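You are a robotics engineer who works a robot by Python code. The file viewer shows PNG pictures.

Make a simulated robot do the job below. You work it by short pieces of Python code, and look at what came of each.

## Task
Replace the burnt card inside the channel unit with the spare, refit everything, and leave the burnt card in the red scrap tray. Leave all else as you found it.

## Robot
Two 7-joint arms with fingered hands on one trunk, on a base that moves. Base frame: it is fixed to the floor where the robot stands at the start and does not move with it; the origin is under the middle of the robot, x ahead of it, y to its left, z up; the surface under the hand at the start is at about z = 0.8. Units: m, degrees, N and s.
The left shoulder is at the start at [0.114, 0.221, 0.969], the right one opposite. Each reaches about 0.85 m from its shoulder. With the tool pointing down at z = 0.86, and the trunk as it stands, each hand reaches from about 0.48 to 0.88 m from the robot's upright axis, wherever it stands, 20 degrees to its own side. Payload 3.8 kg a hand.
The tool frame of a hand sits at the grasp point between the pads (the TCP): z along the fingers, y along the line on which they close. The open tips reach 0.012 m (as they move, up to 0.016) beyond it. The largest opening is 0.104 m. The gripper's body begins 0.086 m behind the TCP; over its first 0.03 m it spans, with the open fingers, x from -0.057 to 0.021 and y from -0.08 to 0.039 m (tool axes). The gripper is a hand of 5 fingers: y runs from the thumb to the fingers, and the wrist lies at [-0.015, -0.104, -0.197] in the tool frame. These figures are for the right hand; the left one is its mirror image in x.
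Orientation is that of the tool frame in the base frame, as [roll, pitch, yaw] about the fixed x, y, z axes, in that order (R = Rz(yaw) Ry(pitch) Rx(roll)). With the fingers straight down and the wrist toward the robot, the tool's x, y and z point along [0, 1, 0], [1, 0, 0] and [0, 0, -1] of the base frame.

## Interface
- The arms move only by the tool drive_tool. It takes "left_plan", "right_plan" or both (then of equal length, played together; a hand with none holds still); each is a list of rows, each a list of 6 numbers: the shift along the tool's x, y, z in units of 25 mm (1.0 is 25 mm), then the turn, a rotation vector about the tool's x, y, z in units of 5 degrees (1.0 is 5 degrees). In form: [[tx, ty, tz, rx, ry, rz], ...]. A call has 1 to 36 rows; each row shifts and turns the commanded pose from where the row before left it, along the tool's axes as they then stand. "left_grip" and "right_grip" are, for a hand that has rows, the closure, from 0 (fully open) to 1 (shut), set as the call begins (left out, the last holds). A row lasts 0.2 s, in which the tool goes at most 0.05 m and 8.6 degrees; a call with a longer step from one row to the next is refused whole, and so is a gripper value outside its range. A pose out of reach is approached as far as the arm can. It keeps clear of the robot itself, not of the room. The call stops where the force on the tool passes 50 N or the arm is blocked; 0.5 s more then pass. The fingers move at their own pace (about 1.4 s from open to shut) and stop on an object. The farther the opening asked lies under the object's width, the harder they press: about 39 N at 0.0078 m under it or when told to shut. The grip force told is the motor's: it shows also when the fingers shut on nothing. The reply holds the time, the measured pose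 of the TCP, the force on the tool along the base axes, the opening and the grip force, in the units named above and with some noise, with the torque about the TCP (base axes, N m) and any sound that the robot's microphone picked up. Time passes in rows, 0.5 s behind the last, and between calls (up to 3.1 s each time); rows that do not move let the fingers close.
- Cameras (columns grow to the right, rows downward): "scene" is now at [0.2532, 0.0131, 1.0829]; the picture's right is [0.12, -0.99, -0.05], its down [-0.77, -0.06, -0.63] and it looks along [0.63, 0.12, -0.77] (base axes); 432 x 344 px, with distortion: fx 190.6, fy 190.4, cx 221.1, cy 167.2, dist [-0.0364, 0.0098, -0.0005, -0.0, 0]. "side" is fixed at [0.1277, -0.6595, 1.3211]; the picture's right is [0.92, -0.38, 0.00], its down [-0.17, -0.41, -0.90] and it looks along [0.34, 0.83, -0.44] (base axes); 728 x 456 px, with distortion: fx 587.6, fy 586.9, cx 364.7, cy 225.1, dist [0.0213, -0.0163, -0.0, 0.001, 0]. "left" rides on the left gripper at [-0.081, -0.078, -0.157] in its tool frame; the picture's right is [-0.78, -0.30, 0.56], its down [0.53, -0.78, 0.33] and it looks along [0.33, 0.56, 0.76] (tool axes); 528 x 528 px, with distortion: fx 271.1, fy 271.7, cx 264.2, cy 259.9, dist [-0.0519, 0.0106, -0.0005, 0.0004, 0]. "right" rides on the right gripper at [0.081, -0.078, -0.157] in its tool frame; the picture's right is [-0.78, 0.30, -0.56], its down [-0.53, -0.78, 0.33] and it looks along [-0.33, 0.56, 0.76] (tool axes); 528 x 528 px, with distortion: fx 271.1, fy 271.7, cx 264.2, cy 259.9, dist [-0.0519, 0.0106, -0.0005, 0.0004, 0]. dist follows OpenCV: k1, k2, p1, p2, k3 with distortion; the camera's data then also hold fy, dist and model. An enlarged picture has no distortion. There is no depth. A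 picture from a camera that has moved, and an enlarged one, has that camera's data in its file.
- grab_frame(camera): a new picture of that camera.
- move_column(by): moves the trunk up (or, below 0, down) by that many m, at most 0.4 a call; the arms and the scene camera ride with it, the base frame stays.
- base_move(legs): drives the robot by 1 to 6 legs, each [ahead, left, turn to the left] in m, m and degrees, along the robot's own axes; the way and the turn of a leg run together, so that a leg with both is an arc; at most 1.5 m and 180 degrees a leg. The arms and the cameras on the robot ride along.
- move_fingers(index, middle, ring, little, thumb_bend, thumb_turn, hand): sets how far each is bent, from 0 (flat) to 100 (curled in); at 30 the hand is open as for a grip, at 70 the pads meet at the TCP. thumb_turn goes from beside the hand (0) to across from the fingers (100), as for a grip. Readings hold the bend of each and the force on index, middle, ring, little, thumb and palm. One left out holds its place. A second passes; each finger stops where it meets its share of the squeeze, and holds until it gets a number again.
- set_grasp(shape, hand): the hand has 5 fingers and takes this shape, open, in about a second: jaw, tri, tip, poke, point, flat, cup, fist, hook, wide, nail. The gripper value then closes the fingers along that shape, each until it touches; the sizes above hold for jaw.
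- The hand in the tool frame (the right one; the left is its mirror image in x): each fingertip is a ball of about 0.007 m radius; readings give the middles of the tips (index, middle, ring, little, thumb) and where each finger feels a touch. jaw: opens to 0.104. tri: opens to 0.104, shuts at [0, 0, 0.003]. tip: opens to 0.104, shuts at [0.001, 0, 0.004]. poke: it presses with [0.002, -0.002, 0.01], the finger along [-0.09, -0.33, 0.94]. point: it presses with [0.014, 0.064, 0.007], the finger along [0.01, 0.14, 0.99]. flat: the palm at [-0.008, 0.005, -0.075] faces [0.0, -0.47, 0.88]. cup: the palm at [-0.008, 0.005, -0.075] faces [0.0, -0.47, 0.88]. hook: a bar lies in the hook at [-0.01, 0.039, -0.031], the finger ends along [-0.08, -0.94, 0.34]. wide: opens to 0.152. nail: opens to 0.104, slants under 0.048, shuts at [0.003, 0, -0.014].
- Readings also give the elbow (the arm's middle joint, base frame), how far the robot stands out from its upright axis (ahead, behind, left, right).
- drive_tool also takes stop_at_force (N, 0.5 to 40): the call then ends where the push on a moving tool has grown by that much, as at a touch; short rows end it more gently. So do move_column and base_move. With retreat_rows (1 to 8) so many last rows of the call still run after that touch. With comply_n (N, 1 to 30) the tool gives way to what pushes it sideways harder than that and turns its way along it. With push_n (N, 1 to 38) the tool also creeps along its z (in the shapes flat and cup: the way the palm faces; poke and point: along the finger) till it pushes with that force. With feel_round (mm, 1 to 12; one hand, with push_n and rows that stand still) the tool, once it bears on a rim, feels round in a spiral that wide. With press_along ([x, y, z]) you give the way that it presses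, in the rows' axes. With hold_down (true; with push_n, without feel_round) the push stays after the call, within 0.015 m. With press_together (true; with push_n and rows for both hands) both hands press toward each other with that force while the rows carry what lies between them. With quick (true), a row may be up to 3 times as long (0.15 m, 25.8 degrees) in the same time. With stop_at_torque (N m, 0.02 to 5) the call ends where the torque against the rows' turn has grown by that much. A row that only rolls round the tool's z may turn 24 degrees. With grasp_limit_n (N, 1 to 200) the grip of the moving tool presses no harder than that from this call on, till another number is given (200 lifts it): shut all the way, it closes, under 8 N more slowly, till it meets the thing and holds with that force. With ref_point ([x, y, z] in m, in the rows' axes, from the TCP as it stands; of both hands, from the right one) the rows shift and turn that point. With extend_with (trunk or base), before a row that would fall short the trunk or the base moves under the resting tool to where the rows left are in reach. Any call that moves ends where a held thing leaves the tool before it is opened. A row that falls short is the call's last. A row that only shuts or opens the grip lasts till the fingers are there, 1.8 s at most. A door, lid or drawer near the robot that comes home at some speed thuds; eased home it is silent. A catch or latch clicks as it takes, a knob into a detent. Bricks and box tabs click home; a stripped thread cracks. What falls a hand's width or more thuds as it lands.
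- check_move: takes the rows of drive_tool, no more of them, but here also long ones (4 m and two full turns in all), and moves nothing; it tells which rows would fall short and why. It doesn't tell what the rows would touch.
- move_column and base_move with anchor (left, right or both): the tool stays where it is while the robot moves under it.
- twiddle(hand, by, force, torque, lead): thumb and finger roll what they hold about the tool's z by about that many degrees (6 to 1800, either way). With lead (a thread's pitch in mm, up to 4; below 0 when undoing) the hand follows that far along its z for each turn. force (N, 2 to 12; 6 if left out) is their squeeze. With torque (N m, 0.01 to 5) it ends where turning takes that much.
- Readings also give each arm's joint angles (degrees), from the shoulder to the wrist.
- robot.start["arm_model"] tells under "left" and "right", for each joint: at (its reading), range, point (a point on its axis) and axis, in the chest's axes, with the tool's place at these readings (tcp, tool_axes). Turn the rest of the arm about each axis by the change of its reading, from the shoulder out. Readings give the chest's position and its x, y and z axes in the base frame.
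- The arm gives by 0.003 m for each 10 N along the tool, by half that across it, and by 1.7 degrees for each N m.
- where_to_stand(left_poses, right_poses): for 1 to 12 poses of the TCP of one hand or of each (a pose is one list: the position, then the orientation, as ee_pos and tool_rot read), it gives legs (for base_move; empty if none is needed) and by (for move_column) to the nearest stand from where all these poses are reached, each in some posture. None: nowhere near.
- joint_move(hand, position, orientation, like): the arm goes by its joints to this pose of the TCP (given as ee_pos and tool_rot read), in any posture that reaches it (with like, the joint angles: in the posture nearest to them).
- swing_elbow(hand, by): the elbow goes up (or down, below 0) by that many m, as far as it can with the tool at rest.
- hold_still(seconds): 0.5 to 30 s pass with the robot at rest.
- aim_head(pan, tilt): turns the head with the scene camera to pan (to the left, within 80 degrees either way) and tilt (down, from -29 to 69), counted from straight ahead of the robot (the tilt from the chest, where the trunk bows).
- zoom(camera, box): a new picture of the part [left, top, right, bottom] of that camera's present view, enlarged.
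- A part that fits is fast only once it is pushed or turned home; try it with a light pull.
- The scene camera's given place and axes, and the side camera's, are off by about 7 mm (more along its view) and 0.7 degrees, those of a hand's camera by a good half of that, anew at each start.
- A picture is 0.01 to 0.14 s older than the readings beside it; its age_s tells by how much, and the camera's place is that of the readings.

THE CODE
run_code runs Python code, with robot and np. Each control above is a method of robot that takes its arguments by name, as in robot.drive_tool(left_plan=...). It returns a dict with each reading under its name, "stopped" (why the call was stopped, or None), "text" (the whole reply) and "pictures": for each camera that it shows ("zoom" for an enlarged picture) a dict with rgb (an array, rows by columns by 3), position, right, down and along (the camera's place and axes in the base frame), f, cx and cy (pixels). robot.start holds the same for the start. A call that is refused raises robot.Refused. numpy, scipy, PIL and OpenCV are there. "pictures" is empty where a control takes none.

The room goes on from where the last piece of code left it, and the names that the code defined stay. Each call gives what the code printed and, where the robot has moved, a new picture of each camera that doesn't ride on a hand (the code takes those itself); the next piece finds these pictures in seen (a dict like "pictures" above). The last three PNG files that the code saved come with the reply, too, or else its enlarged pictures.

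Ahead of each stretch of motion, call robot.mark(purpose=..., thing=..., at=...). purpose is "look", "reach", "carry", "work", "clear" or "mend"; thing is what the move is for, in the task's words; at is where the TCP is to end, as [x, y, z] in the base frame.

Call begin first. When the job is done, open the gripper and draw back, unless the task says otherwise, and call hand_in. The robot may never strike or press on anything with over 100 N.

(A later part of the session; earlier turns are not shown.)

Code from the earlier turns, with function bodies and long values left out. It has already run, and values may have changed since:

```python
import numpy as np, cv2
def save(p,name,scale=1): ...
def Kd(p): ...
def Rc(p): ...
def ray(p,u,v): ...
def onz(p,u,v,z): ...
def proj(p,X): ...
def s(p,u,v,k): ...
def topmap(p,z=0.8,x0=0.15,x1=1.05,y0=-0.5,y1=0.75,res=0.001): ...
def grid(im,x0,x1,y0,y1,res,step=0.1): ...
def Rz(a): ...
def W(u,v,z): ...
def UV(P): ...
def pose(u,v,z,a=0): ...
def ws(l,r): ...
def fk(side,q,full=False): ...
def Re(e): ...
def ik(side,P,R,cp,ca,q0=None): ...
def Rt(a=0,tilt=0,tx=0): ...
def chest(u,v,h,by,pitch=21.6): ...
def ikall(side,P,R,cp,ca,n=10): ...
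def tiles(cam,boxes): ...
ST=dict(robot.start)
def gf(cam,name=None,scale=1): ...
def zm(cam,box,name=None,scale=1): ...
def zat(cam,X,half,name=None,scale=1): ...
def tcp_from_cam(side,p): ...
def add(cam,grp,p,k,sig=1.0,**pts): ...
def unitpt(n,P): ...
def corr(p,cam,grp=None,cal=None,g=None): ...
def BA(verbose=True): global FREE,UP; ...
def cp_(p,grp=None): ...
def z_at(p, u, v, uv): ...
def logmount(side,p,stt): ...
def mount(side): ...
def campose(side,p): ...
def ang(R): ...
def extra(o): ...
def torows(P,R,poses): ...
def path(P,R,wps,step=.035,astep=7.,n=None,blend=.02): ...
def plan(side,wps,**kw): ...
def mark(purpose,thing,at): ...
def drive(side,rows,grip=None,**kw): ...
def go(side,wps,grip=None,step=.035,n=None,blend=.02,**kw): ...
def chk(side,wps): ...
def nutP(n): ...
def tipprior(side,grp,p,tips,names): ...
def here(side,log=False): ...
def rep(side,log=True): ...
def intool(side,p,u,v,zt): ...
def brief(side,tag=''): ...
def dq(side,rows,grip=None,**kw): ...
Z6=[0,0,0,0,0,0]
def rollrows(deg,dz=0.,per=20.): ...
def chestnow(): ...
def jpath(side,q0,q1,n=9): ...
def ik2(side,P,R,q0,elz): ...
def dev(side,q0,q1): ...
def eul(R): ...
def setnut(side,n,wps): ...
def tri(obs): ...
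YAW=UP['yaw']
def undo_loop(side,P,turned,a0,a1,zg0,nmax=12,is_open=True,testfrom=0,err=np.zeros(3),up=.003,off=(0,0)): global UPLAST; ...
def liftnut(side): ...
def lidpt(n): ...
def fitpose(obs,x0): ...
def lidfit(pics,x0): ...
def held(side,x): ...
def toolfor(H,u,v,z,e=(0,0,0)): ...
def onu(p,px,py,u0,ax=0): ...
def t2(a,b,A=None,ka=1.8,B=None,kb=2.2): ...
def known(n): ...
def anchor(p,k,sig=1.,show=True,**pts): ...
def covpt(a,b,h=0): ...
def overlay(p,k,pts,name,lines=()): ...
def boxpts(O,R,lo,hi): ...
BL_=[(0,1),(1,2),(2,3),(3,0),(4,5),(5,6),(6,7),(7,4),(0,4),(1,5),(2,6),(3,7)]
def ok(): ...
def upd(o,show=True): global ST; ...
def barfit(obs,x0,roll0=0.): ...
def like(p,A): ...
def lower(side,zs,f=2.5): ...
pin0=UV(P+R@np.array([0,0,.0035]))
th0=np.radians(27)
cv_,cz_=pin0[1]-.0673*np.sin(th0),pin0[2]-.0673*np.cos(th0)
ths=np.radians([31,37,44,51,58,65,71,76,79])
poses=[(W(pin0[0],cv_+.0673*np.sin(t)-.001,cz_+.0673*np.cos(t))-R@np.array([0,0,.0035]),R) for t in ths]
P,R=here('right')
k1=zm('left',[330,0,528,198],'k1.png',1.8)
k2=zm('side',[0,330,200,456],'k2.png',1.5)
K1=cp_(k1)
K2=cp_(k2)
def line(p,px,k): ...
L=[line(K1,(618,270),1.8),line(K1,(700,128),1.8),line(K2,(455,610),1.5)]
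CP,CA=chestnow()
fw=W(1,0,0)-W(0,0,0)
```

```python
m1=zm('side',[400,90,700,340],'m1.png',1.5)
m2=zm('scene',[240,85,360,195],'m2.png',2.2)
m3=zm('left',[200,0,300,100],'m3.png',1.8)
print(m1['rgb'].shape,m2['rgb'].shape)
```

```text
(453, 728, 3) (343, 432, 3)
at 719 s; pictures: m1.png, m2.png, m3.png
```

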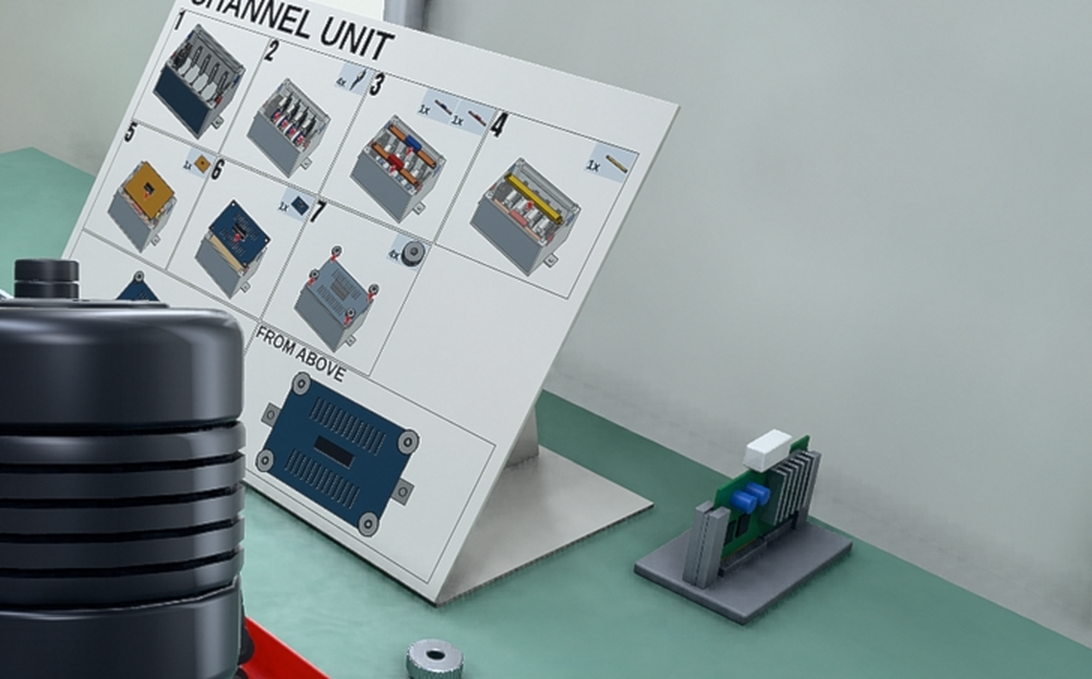

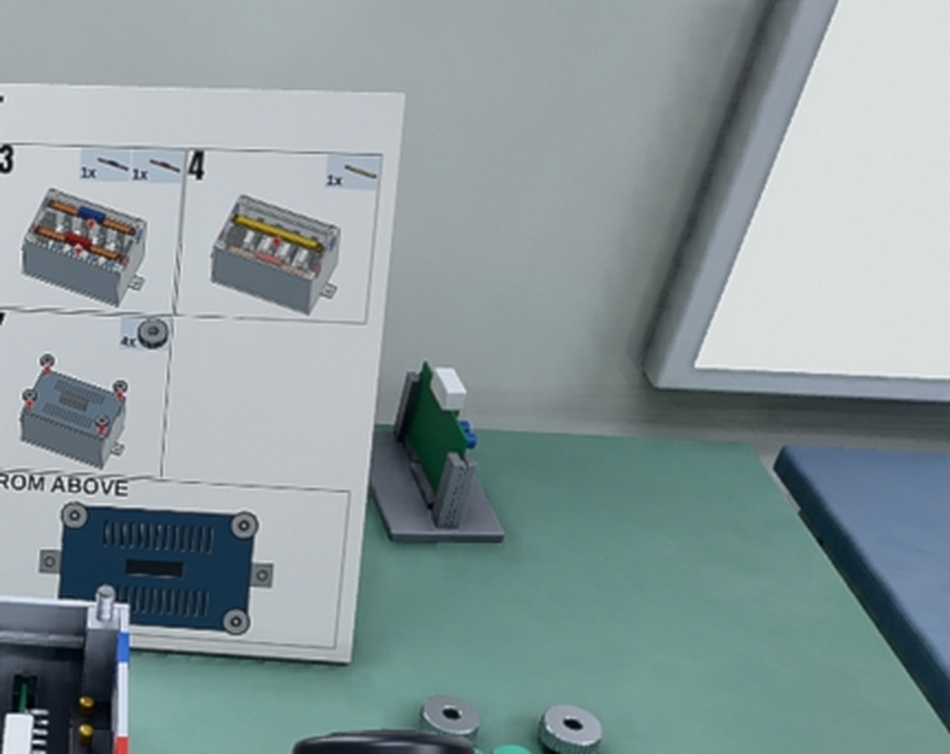

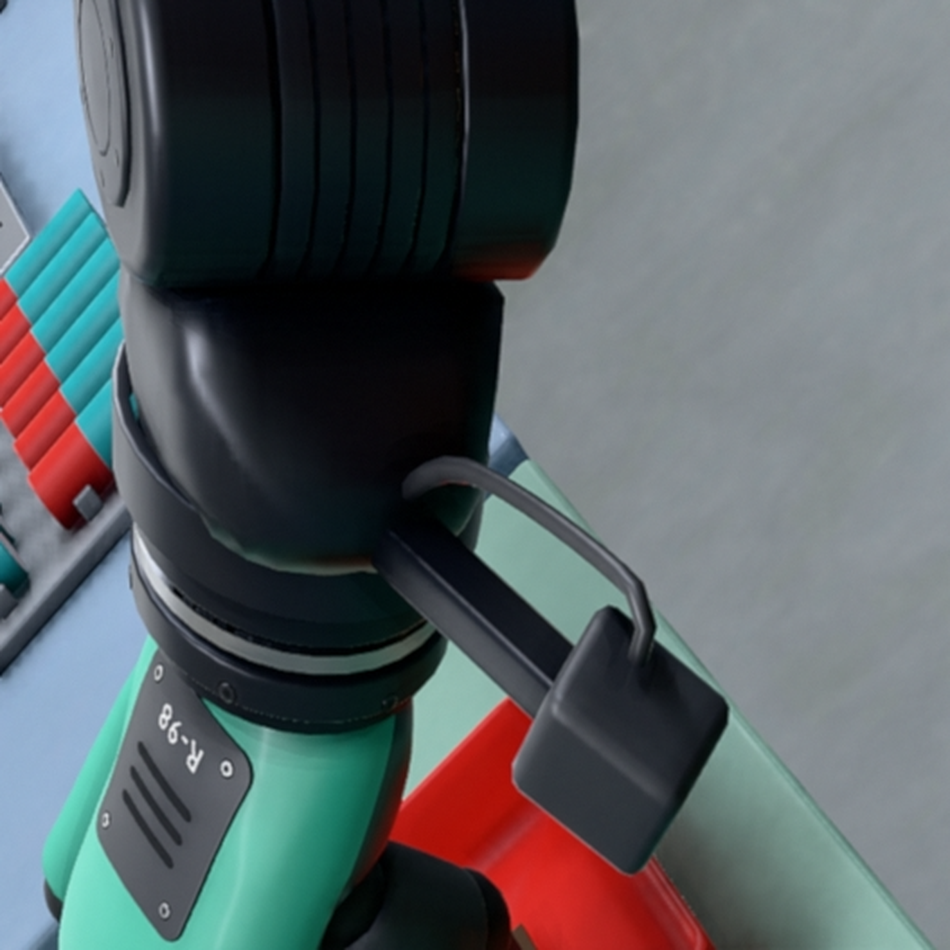

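```python
M1=cp_(m1);M2=cp_(m2)
TRc,e=t2((679,104),(405,93),M1,1.5,M2,2.2); BRc,e2=t2((436,603),(350,661),M1,1.5,M2,2.2); print(TRc,e,BRc,e2)
for n,a,b in [('tab FL',(746,444),(439,389)),('tab FR',(761,454),(466,388)),('tab BR',(791,436),(454,368)),('tab BL',(773,429),(431,369)),('card B',(807,436),(426,361))]: print(n,t2(a,b,M1,1.5,M2,2.2))
print('nuts',t2((435,655),(451,713),M1,1.5,M2,2.2))
print('table right',UV(onz(*s(M2,748,443,2.2),.8)),UV(onz(*s(M2,940,740,2.2),.8)))
def segd(X,a,b): t=np.clip((X-a)@(b-a)/((b-a)@(b-a)),0,1); return X-(a+t*(b-a))
for tilt in (0,8,12,16,20):
    R=Rt(4.5,tilt); cam=UV(W(.338,-.299,.877)+R@np.array([.085,-.085,-.166])); wr=UV(W(.338,-.299,.877)+R@np.array([-.015,-.104,-.197]))
    print(tilt,cam,segd(cam,BRc,TRc),'wrist',wr)
```

```text
[ 0.3068 -0.2283  1.0662] [1.0, 1.0] [ 0.1563 -0.2283  0.8049] [1.0, 1.0]
tab FL (array([ 0.3306, -0.2905,  0.8792]), [1.8, 1.8])
tab FR (array([ 0.3242, -0.3044,  0.8827]), [3.3, 3.3])
tab BR (array([ 0.3532, -0.303 ,  0.8823]), [1.5, 1.5])
tab BL (array([ 0.3559, -0.29  ,  0.8799]), [1.1, 1.1])
card B (array([ 0.3863, -0.2945,  0.8684]), [1.9, 1.9])
nuts (array([ 0.1098, -0.2713,  0.815 ]), [1.0, 1.0])
table right [ 0.4213 -0.5307  0.8   ] [ 0.1341 -0.5232  0.8   ]
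0 [ 0.2466 -0.2209  1.043 ] [-0.0352  0.0074  0.0203] wrist [ 0.2355 -0.3221  1.074 ]
8 [ 0.2485 -0.2448  1.0532] [-0.0382 -0.0164  0.022 ] wrist [ 0.2376 -0.3493  1.07  ]
12 [ 0.2494 -0.2572  1.057 ] [-0.0391 -0.0289  0.0225] wrist [ 0.2387 -0.3626  1.0666]
16 [ 0.2504 -0.2698  1.06  ] [-0.0397 -0.0415  0.0228] wrist [ 0.2397 -0.3757  1.0622]
20 [ 0.2514 -0.2826  1.0621] [-0.0398 -0.0543  0.0229] wrist [ 0.2407 -0.3884  1.057 ]
at 719 s; pictures: none, as the robot has not moved
```

```python
P,R=here('right')
Rs=Rt(4.5)@Re([-1,0,0])
wps=[(P+W(0,.004,.04)-W(0,0,0),R),(W(0.02,-.28,.92),Rt(2,-10)),(W(.145,-.299,.935),Rs)]
chk('right',wps+[(W(.158,-.299,.877),Rs),(W(.158,-.299,.95),Rs)])
mark('reach','spare card',W(.338,-.299,.877))
go('right',wps,blend=.03); ok()
o=upd(robot.base_move(legs=[[.18,0,0]]),False); print(o['stopped'],ST['robot x, y, heading'],UV(np.r_[ST['robot x, y, heading'][:2],0]))
P,R=rep('right')
n1=zat('right',W(.338,-.299,.865),95,'n1.png',1.8)
n2=zat('side',W(.338,-.299,.87),48,'n2.png',1.5)
n3=zat('scene',W(-.04,-.275,.81),60,'n3.png',2.2)
```

```text
every row is in reach
right fingertips at the last pose, as now bent (base frame): [[0.636, -0.108, 0.945], [0.607, -0.126, 0.997], [0.608, -0.142, 1.006], [0.61, -0.153, 1.012], [0.577, -0.125, 0.945]]
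  >> right joints allow a turn about the tool's z of: [80.0, -10.0]
right t=721.5 at [ 0.1436 -0.2993  0.9345] read- [-0.   0.1 -0.4] fk- [-1.   0.3  0.3] att [ 0.07 -1.07  4.33] F [-0.3 -0.1  0.4] T [-0.02  0.04  0.03] gap 0.0423 0.2 [0.0, 0.1, 0.0, 0.1, 0.0, 0.1] q [  99   37  -94   68 -109   54 -145] stop None
None [0.0361, -0.0319, 12.1] [-0.3862 -0.0979  0.    ]
right t=723.5 at [ 0.3236 -0.2995  0.9317] read- [-0.5 -0.3 -0.2] fk- [-0.  -0.7  1.1] att [ 0.02 -0.96  4.3 ] F [ 1.  -0.  -0.1] T [-0.   -0.02  0.02] gap 0.0423 0.0 [0.0, 0.0, 0.1, 0.0, 0.0, 0.0] q [  99   37  -94   68 -109   54 -145] stop None
at 724 s; pictures: scene, side, n1.png, n2.png, n3.png
```

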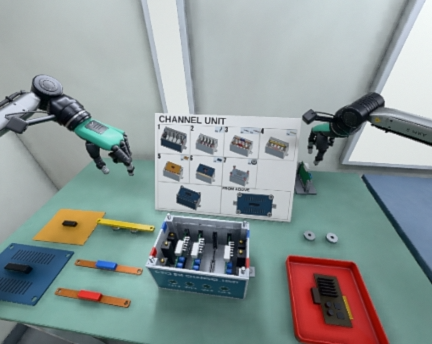

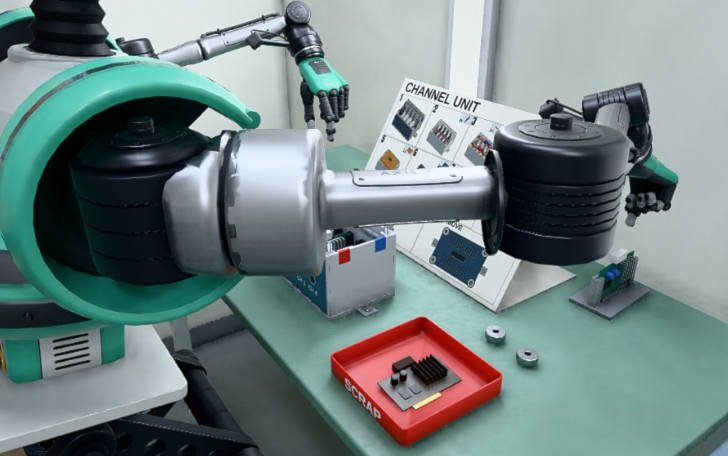

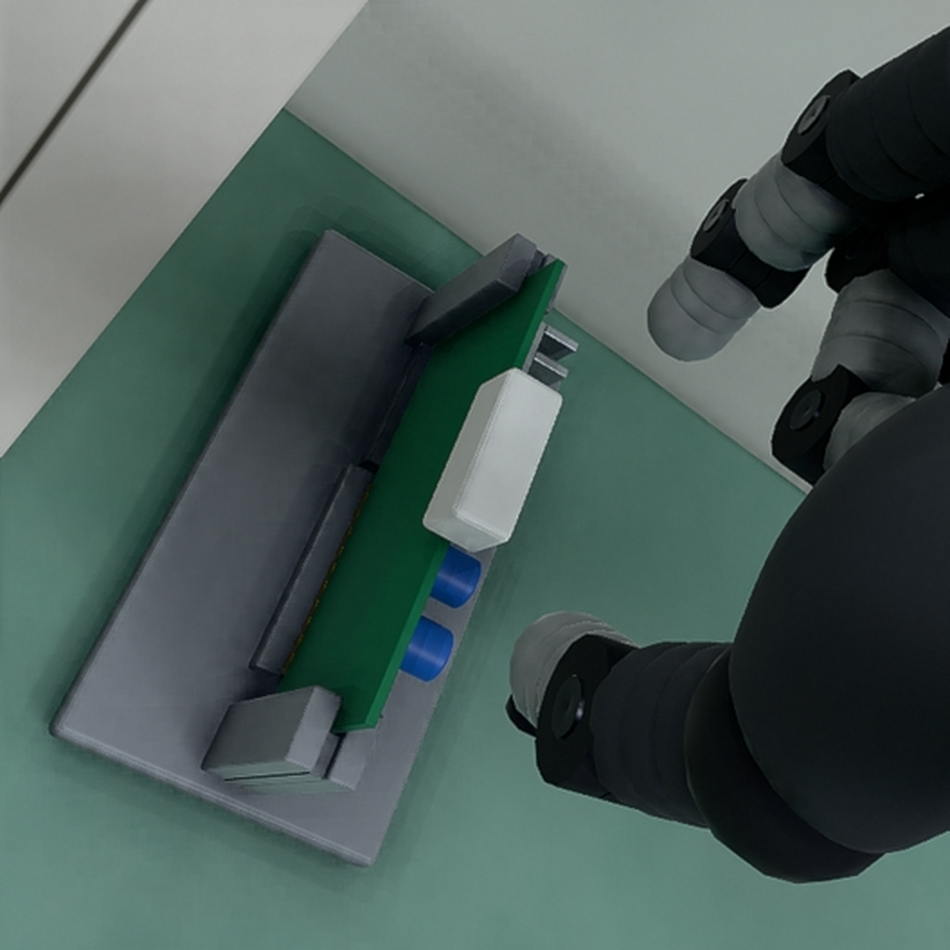

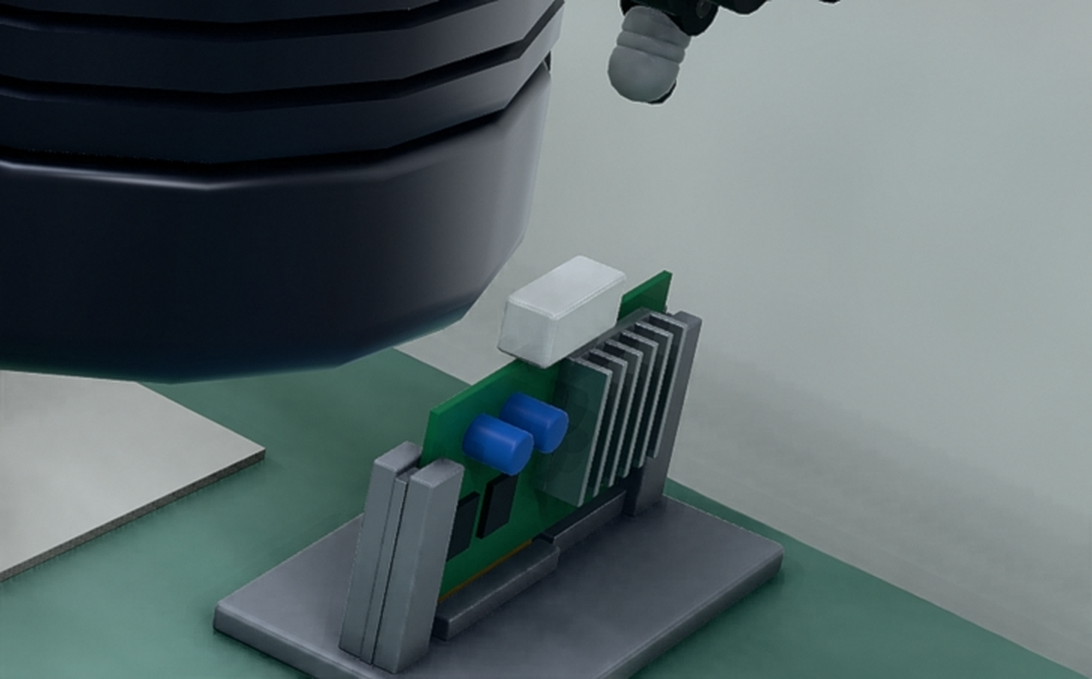

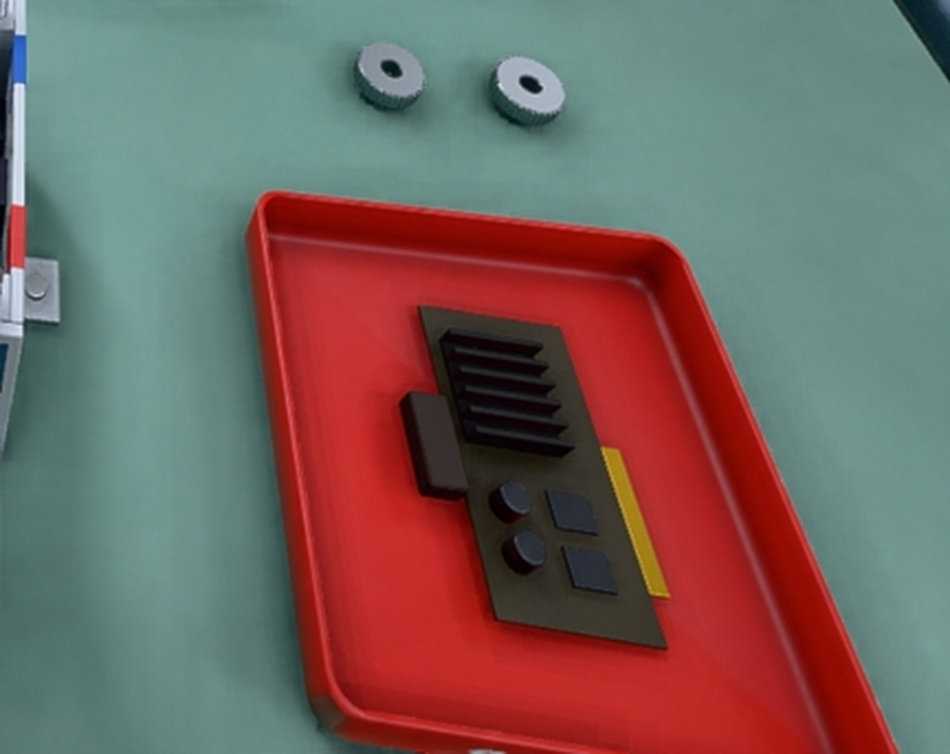

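```python
N1=cp_(n1);N2=cp_(n2)
CM={'tBL':(.0147,.0057,.013),'tBR':(.0147,-.0057,.013),'tFR':(-.0147,-.0057,.013),'tFL':(-.0147,.0057,.013),'bFL':(-.0147,.0057,.001),'bFR':(-.0147,-.0057,.001),'bBL':(.0147,.0057,.001),'cB':(.048,0,0),'cF':(-.048,0,0),
    'TB':(.048,.001,0),'TF':(-.048,.001,0),'BB':(.048,.001,-.0537),'BF':(-.048,.001,-.0537),'gTB':(.0075,.001,-.0537),'gBB':(.0075,.001,-.0595),'gTF':(-.0342,.001,-.0537),'gBF':(-.0342,.001,-.0595)}
def cardfit(views,x0): return fitpose([(p,k,np.array(CM[n]),*uv) for p,k,d in views for n,uv in d.items()],x0)
v1=(N1,1.8,dict(tBL=(511,367),tBR=(563,394),tFR=(509,542),tFL=(455,511),bFL=(422,522),bFR=(473,553),bBL=(481,385),cB=(561,261),cF=(371,728)))
v2=(N2,1.5,dict(tBL=(580,255),tBR=(627,274),tFR=(556,319),tFL=(508,297),bFL=(498,347),bFR=(547,367),cF=(434,412),cB=(669,272)))
x0=[.338,-.299,.867,0,0,4.5]
for v in ([v1],[v2],[v1,v2]): print(cardfit(v,x0))
for n in ('cB','cF','tBL','tFR'): print(n,t2(v1[2][n],v2[2][n],N1,1.8,N2,1.5))
```

```text
(array([ 0.338 , -0.2971,  0.8702,  0.4814,  1.1672,  4.6919]), 0.76)
(array([ 0.3322, -0.3027,  0.8706,  0.5324,  0.3767,  4.8435]), 0.7)
(array([ 0.3398, -0.2984,  0.8663,  0.6035,  0.112 ,  4.8617]), 0.99)
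cB (array([ 0.3882, -0.2944,  0.8657]), [0.3, 0.3])
cF (array([ 0.291 , -0.3026,  0.8666]), [0.2, 0.2])
tBL (array([ 0.3542, -0.2915,  0.8792]), [0.3, 0.3])
tFR (array([ 0.3256, -0.3056,  0.8792]), [0.2, 0.2])
at 724 s; pictures: none, as the robot has not moved
```

```python
Rs=Rt(4.8)@Re([-1,0,0])
go('right',[(W(.3395,-.2987,.902),Rs),(W(.3395,-.2987,.882),Rs)],step=.02,blend=.01); ok()
n1=zat('right',W(.339,-.299,.868),85,'n1.png',1.8)
n2=zat('side',W(.339,-.299,.875),38,'n2.png',1.5)
N1=cp_(n1)
O=W(.3398,-.2985,.8665);Ru=Rz(YAW+4.8)
pts=boxpts(O,Ru,(-.015,-.006,.001),(.015,.006,.013))+[O+Ru@[.048,0,0],O+Ru@[-.048,0,0]]
overlay(N1,1.8,pts,'n1.png',list(BL_)+[(8,9)])
```

```text
>> right joints allow a turn about the tool's z of: [70.0, -10.0]
right t=724.8 at [ 0.3366 -0.2984  0.8842] read- [ 0.2 -0.1 -0.7] fk- [1.5 1.7 0.9] att [-0.06 -1.01  4.72] F [-0.7  0.5  0.8] T [-0.01 -0.01 -0.01] gap 0.0423 0.1 [0.0, 0.0, 0.0, 0.1, 0.0, 0.0] q [  94   32  -95   60 -109   48 -148] stop None
at 725 s; pictures: scene, side, n2.png, n1.png
```

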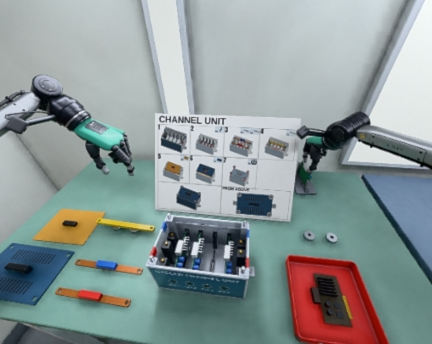

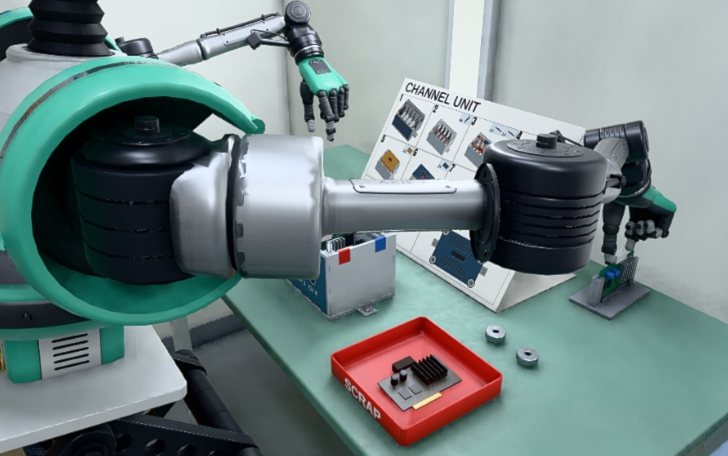

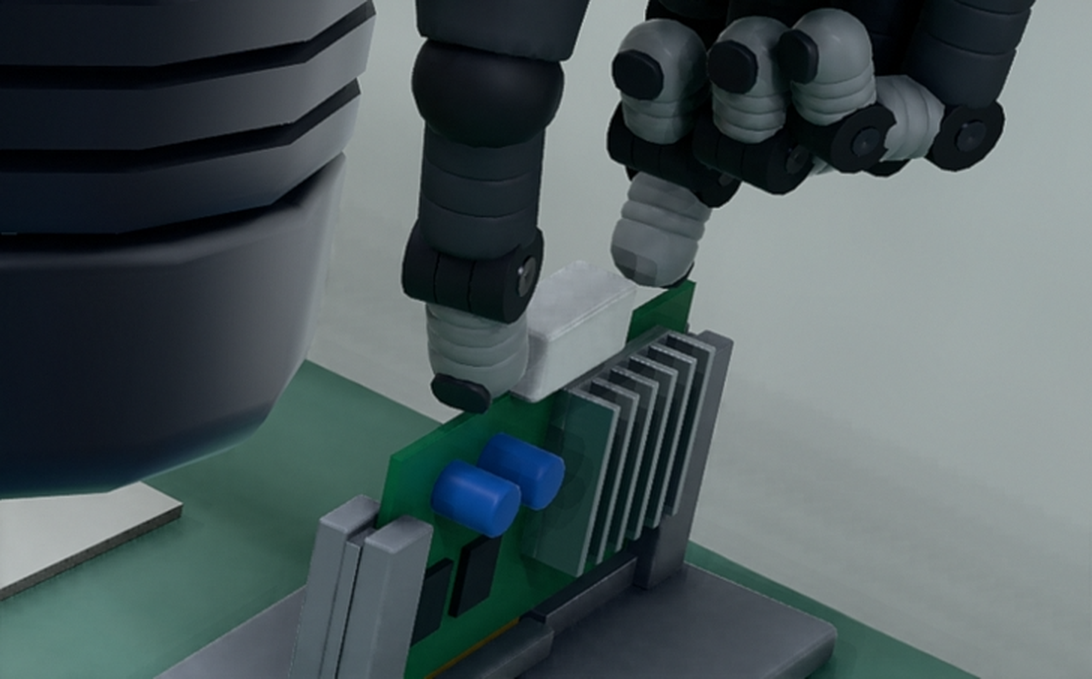

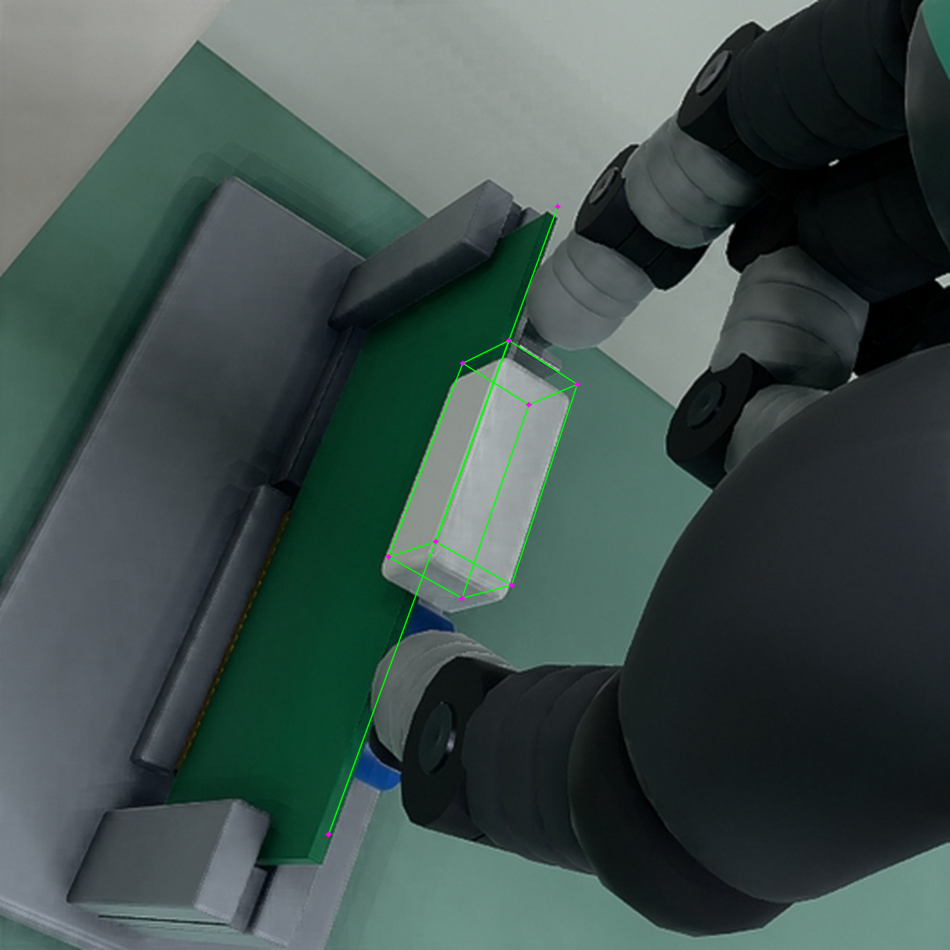

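```python
N2=cp_(n2)
v1=(N1,1.8,dict(tBL=(504,358),tBR=(571,402),tFR=(506,598),tFL=(430,556),bFL=(381,572),bFR=(452,614),bBL=(453,381),cB=(552,215),cF=(315,863)))
v2=(N2,1.5,dict(tBL=(580,260),tBR=(637,288),tFR=(548,343),bFR=(537,403),cF=(395,457),cB=(692,281)))
for v in ([v1],[v1,v2]): x,e=cardfit(v,x0); print(x,e)
Pc,Rc1=campose('right',n1); print(UV(Pc),ang(Rc1))
xs,_=cardfit([v1],x0)
rel=Rc1.T@(W(*xs[:3])+[0,0,.0075]-Pc); print('tab middle in tool',rel)
```

```text
[ 0.3356 -0.2971  0.8696  0.8091  1.0739  4.298 ] 0.93
[ 0.3375 -0.2989  0.8666  0.809   0.0511  4.6187] 2.31
[ 0.3364 -0.2983  0.8848] [-0.02 -1.02  4.72]
tab middle in tool [ 0.0013 -0.0009  0.0077]
at 725 s; pictures: none, as the robot has not moved
```

```python
P,R=here('right')
d=W(.3372,-.2986,.8777)-Pc
dq('right',torows(P,R,[(P+d*t,R) for t in (.35,.7,1)]),stop_at_force=3.5); P,R,F,T=brief('right')
if F[2]<2: drive('right',[Z6],grip=1,grasp_limit_n=14)
print(ST['right_fingertips'],{k:v for k,v in ST.items() if 'touch' in k})
n1=zat('right',W(.339,-.299,.868),85,'n1.png',1.8)
n2=zat('side',W(.339,-.299,.875),38,'n2.png',1.5)
```

```text
>> stopped in row 3 (right hand): the force on the tool changed by as much as was asked; the commanded pose now lies on the row's line, as far along as the tool got
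 t=726.2 [ 0.338  -0.2988  0.8804] [-0.05 -1.    4.73] F [0.3 0.3 0.3] Tz -0.01 gap 0.043 0.0 1.1 [  94   32  -95   59 -109   48 -148] stopped in row 3 (right hand): the force on the tool changed by as much as was asked; the commanded pose now lies on the row's line, as far along as the tool got
  >> right_touch: [[-0.0003, 0.0171, 0.0039], -, -, -, [0.001, -0.0156, 0.0066]] | right joints allow a turn about the tool's z of: [70.0, -10.0]
right t=727.6 at [ 0.3377 -0.2991  0.8808] read- [ 0.1 -0.1 -0.3] fk- [0.6 0.7 0.4] att [-0.05 -1.    4.73] F [-0.5 -0.2  1.6] T [0.01 0.08 0.01] gap 0.0232 14.0 [5.1, 0.0, 0.0, 0.0, 7.0, 0.0] q [  94   32  -95   59 -109   48 -148] stop None
[[-0.0002, 0.0219, 0.0035], [-0.0079, -0.0038, -0.0479], [-0.0245, -0.0065, -0.0559], [-0.0361, -0.0083, -0.062], [-0.0009, -0.0194, 0.0041]] {'right_touch': [[-0.0003, 0.0171, 0.0039], None, None, None, [0.001, -0.0156, 0.0066]]}
at 728 s; pictures: scene, side, n1.png, n2.png
```

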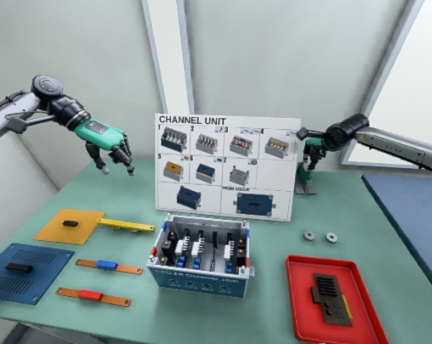

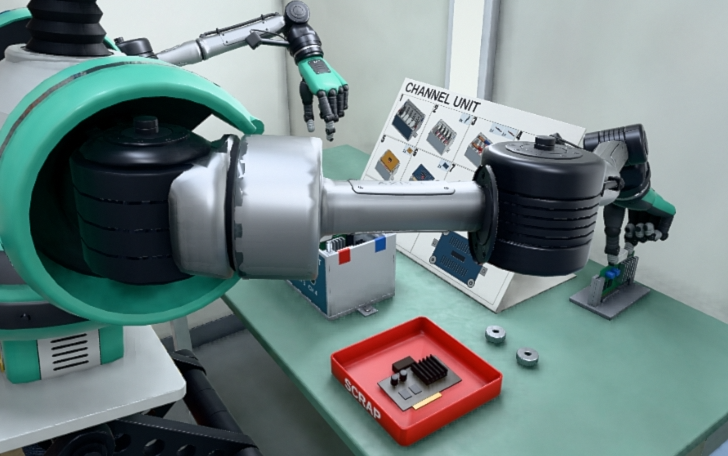

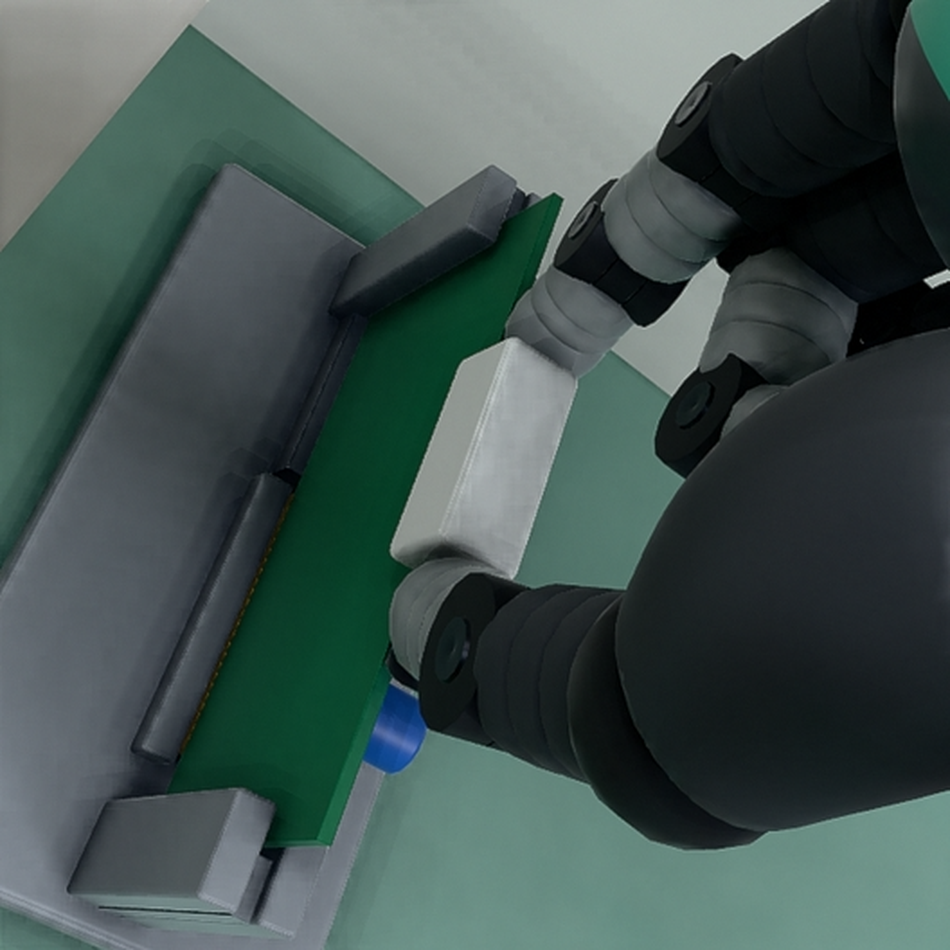

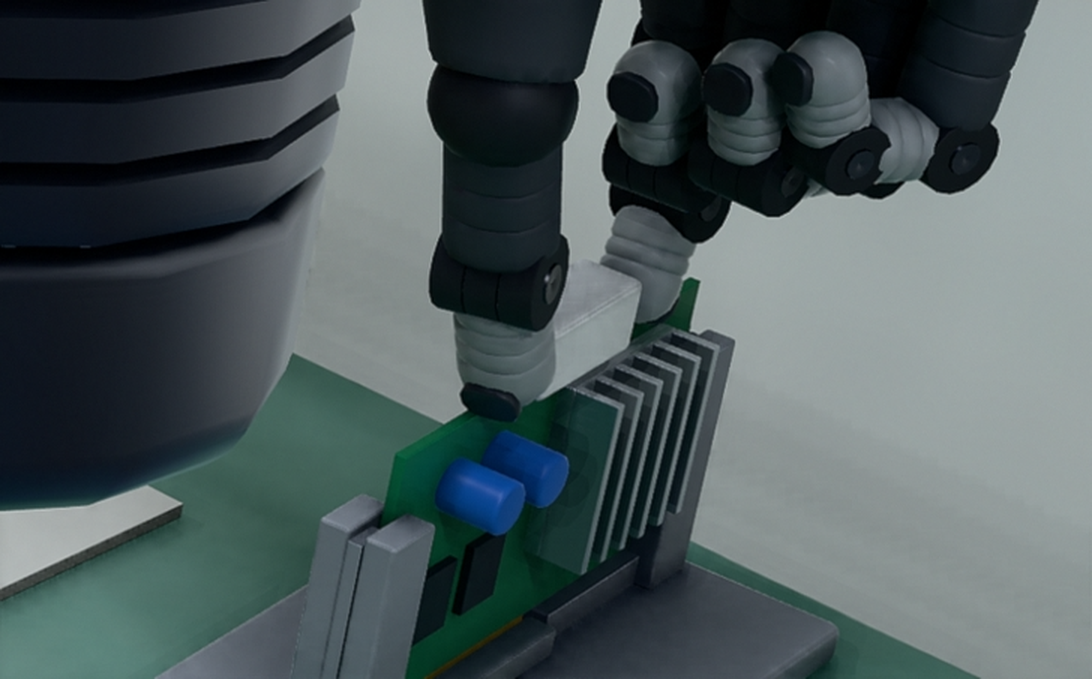

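```python
mark('carry','spare card',W(0,-.0184,.884))
P,R=here('right')
dq('right',torows(P,R,[(P+[0,0,z],R) for z in [.002,.005,.009,.014]]),stop_at_force=6)
P,R,F,T=brief('right'); ok()
if abs(F[2])<2.5 and ST['right_finger_gap']>.02:
    go('right',[(P+[0,0,.055],R),(W(.32,-.30,.985),Rt(3)@Re([-1,0,0]))],step=.016,blend=.012); ok()
print(ST['right_fingertips'],{k:v for k,v in ST.items() if 'touch' in k})
P,R=here('right')
n1=zat('right',P-[0,0,.04],110,'n1.png',1.8)
n2=zat('side',P-[0,0,.08],75,'n2.png',1.5)
```

```text
t=728.9 [ 0.3379 -0.2988  0.8939] [-0.05 -1.    4.73] F [ 0.9 -1.1 -0.5] Tz -0.01 gap 0.0223 14.1 15.7 [  95   32  -94   60 -108   49 -149] 
  >> right_touch: [[-0.0004, 0.0163, 0.0038], -, -, -, [-0.0004, -0.0142, 0.0047]] | right joints allow a turn about the tool's z of: [70.0, -10.0]
right t=730.9 at [ 0.3209 -0.2994  0.9848] read- [-0.1  0.   0.2] fk- [0.2 0.3 0.4] att [ 0.02 -1.31  3.27] F [ 0.6 -0.  -0.7] T [-0.01  0.   -0.02] gap 0.0223 14.3 [14.3, 0.1, 0.0, 0.0, 14.8, 0.0] q [ 103   37  -92   69 -107   59 -146] stop None
[[-0.0001, 0.0202, 0.0035], [-0.0075, -0.0032, -0.059], [-0.0259, -0.004, -0.0661], [-0.0371, -0.0058, -0.0708], [-0.0004, -0.0192, 0.0035]] {'right_touch': [[-0.0004, 0.0163, 0.0038], None, None, None, [-0.0004, -0.0142, 0.0047]]}
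at 731 s; pictures: scene, side, n1.png, n2.png
```

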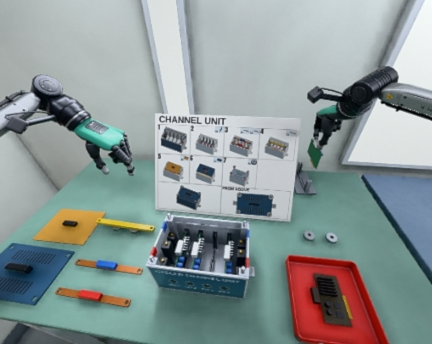

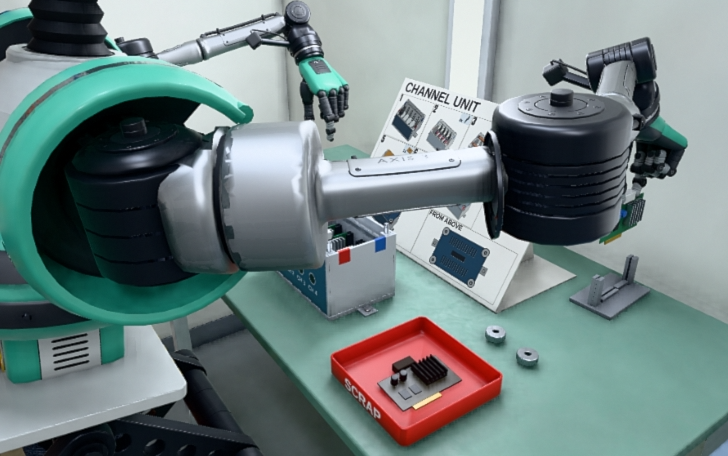

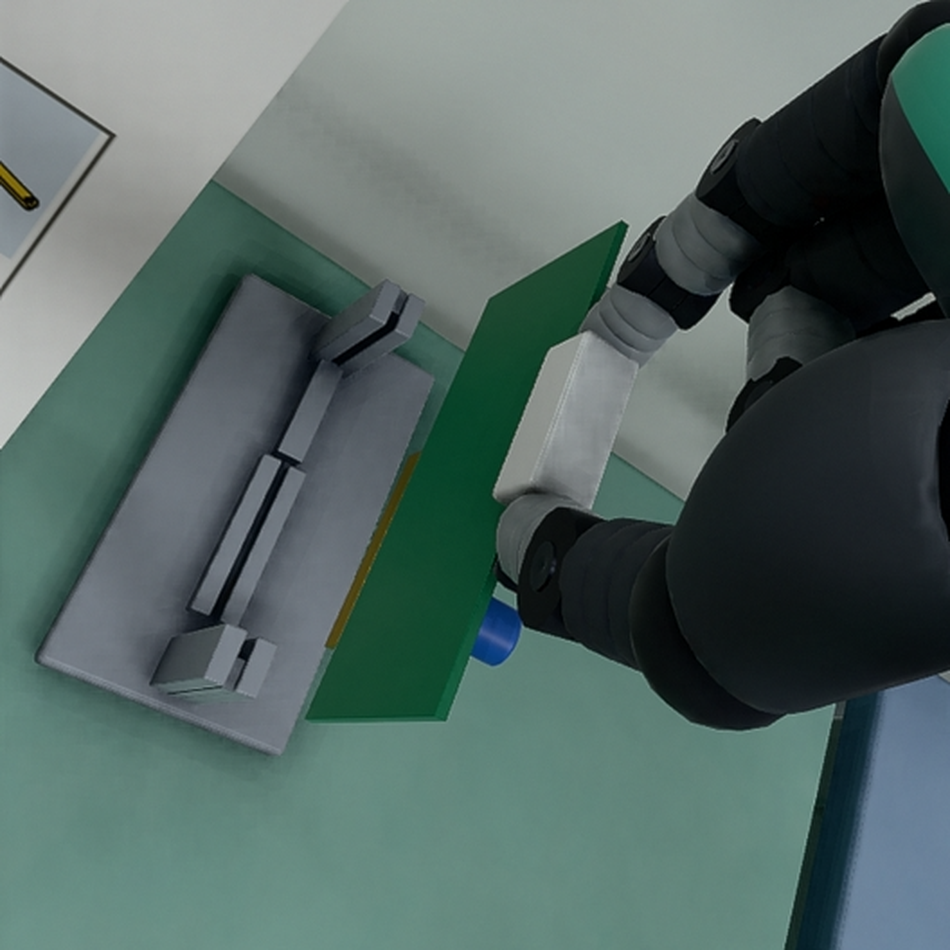

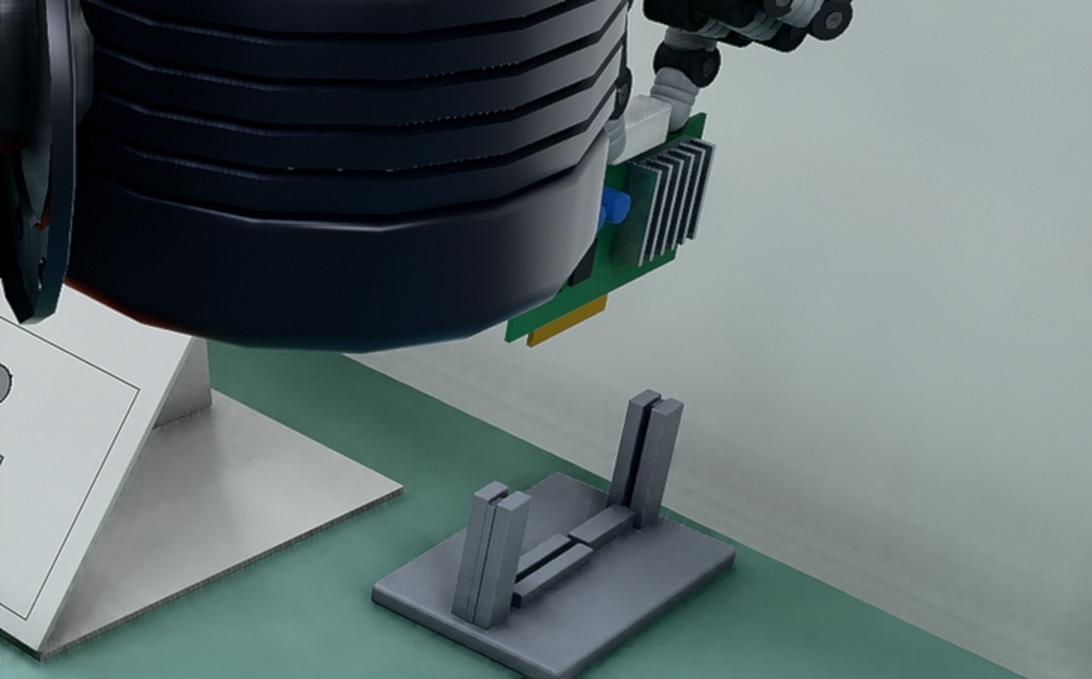

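```python
o=upd(robot.base_move(legs=[[-.178,0,0]]),False); print(o['stopped'],ST['robot x, y, heading'],UV(np.r_[ST['robot x, y, heading'][:2],0])); ok()
Rg=Rt(0)@Re([-1,0,0])
go('right',[(W(.04,-.2,1.01),Rg),(W(0,-.0184,1.01),Rg),(W(0,-.0184,.992),Rg)],step=.026,blend=.02); ok()
P,R=here('right')
c1=zat('right',P-[0,0,.05],120,'c1.png',1.8)
c2=zat('left',P-[0,0,.05],70,'c2.png',1.8)
c3=zat('scene',P-[0,0,.07],36,'c3.png',2.2)
```

```text
None [-0.1341, -0.0732, 11.9] [-0.5613 -0.1026  0.    ]
  >> right_touch: [[-0.0003, 0.0158, 0.0038], -, -, -, [-0.0005, -0.014, 0.0046]] | right joints allow a turn about the tool's z of: [70.0, -50.0]
right t=736.1 at [-0.0029 -0.0183  0.9947] read- [ 0.5 -0.1  0.3] fk- [-1.   1.3 -0.7] att [-0.06 -1.02 -0.05] F [ 0.4  0.2 -0.1] T [-0.03  0.03  0.  ] gap 0.0222 13.7 [14.2, 0.0, 0.0, 0.0, 14.5, 0.1] q [ 107   10  -93   86 -118   81 -101] stop None
at 736 s; pictures: scene, side, c1.png, c2.png, c3.png
```

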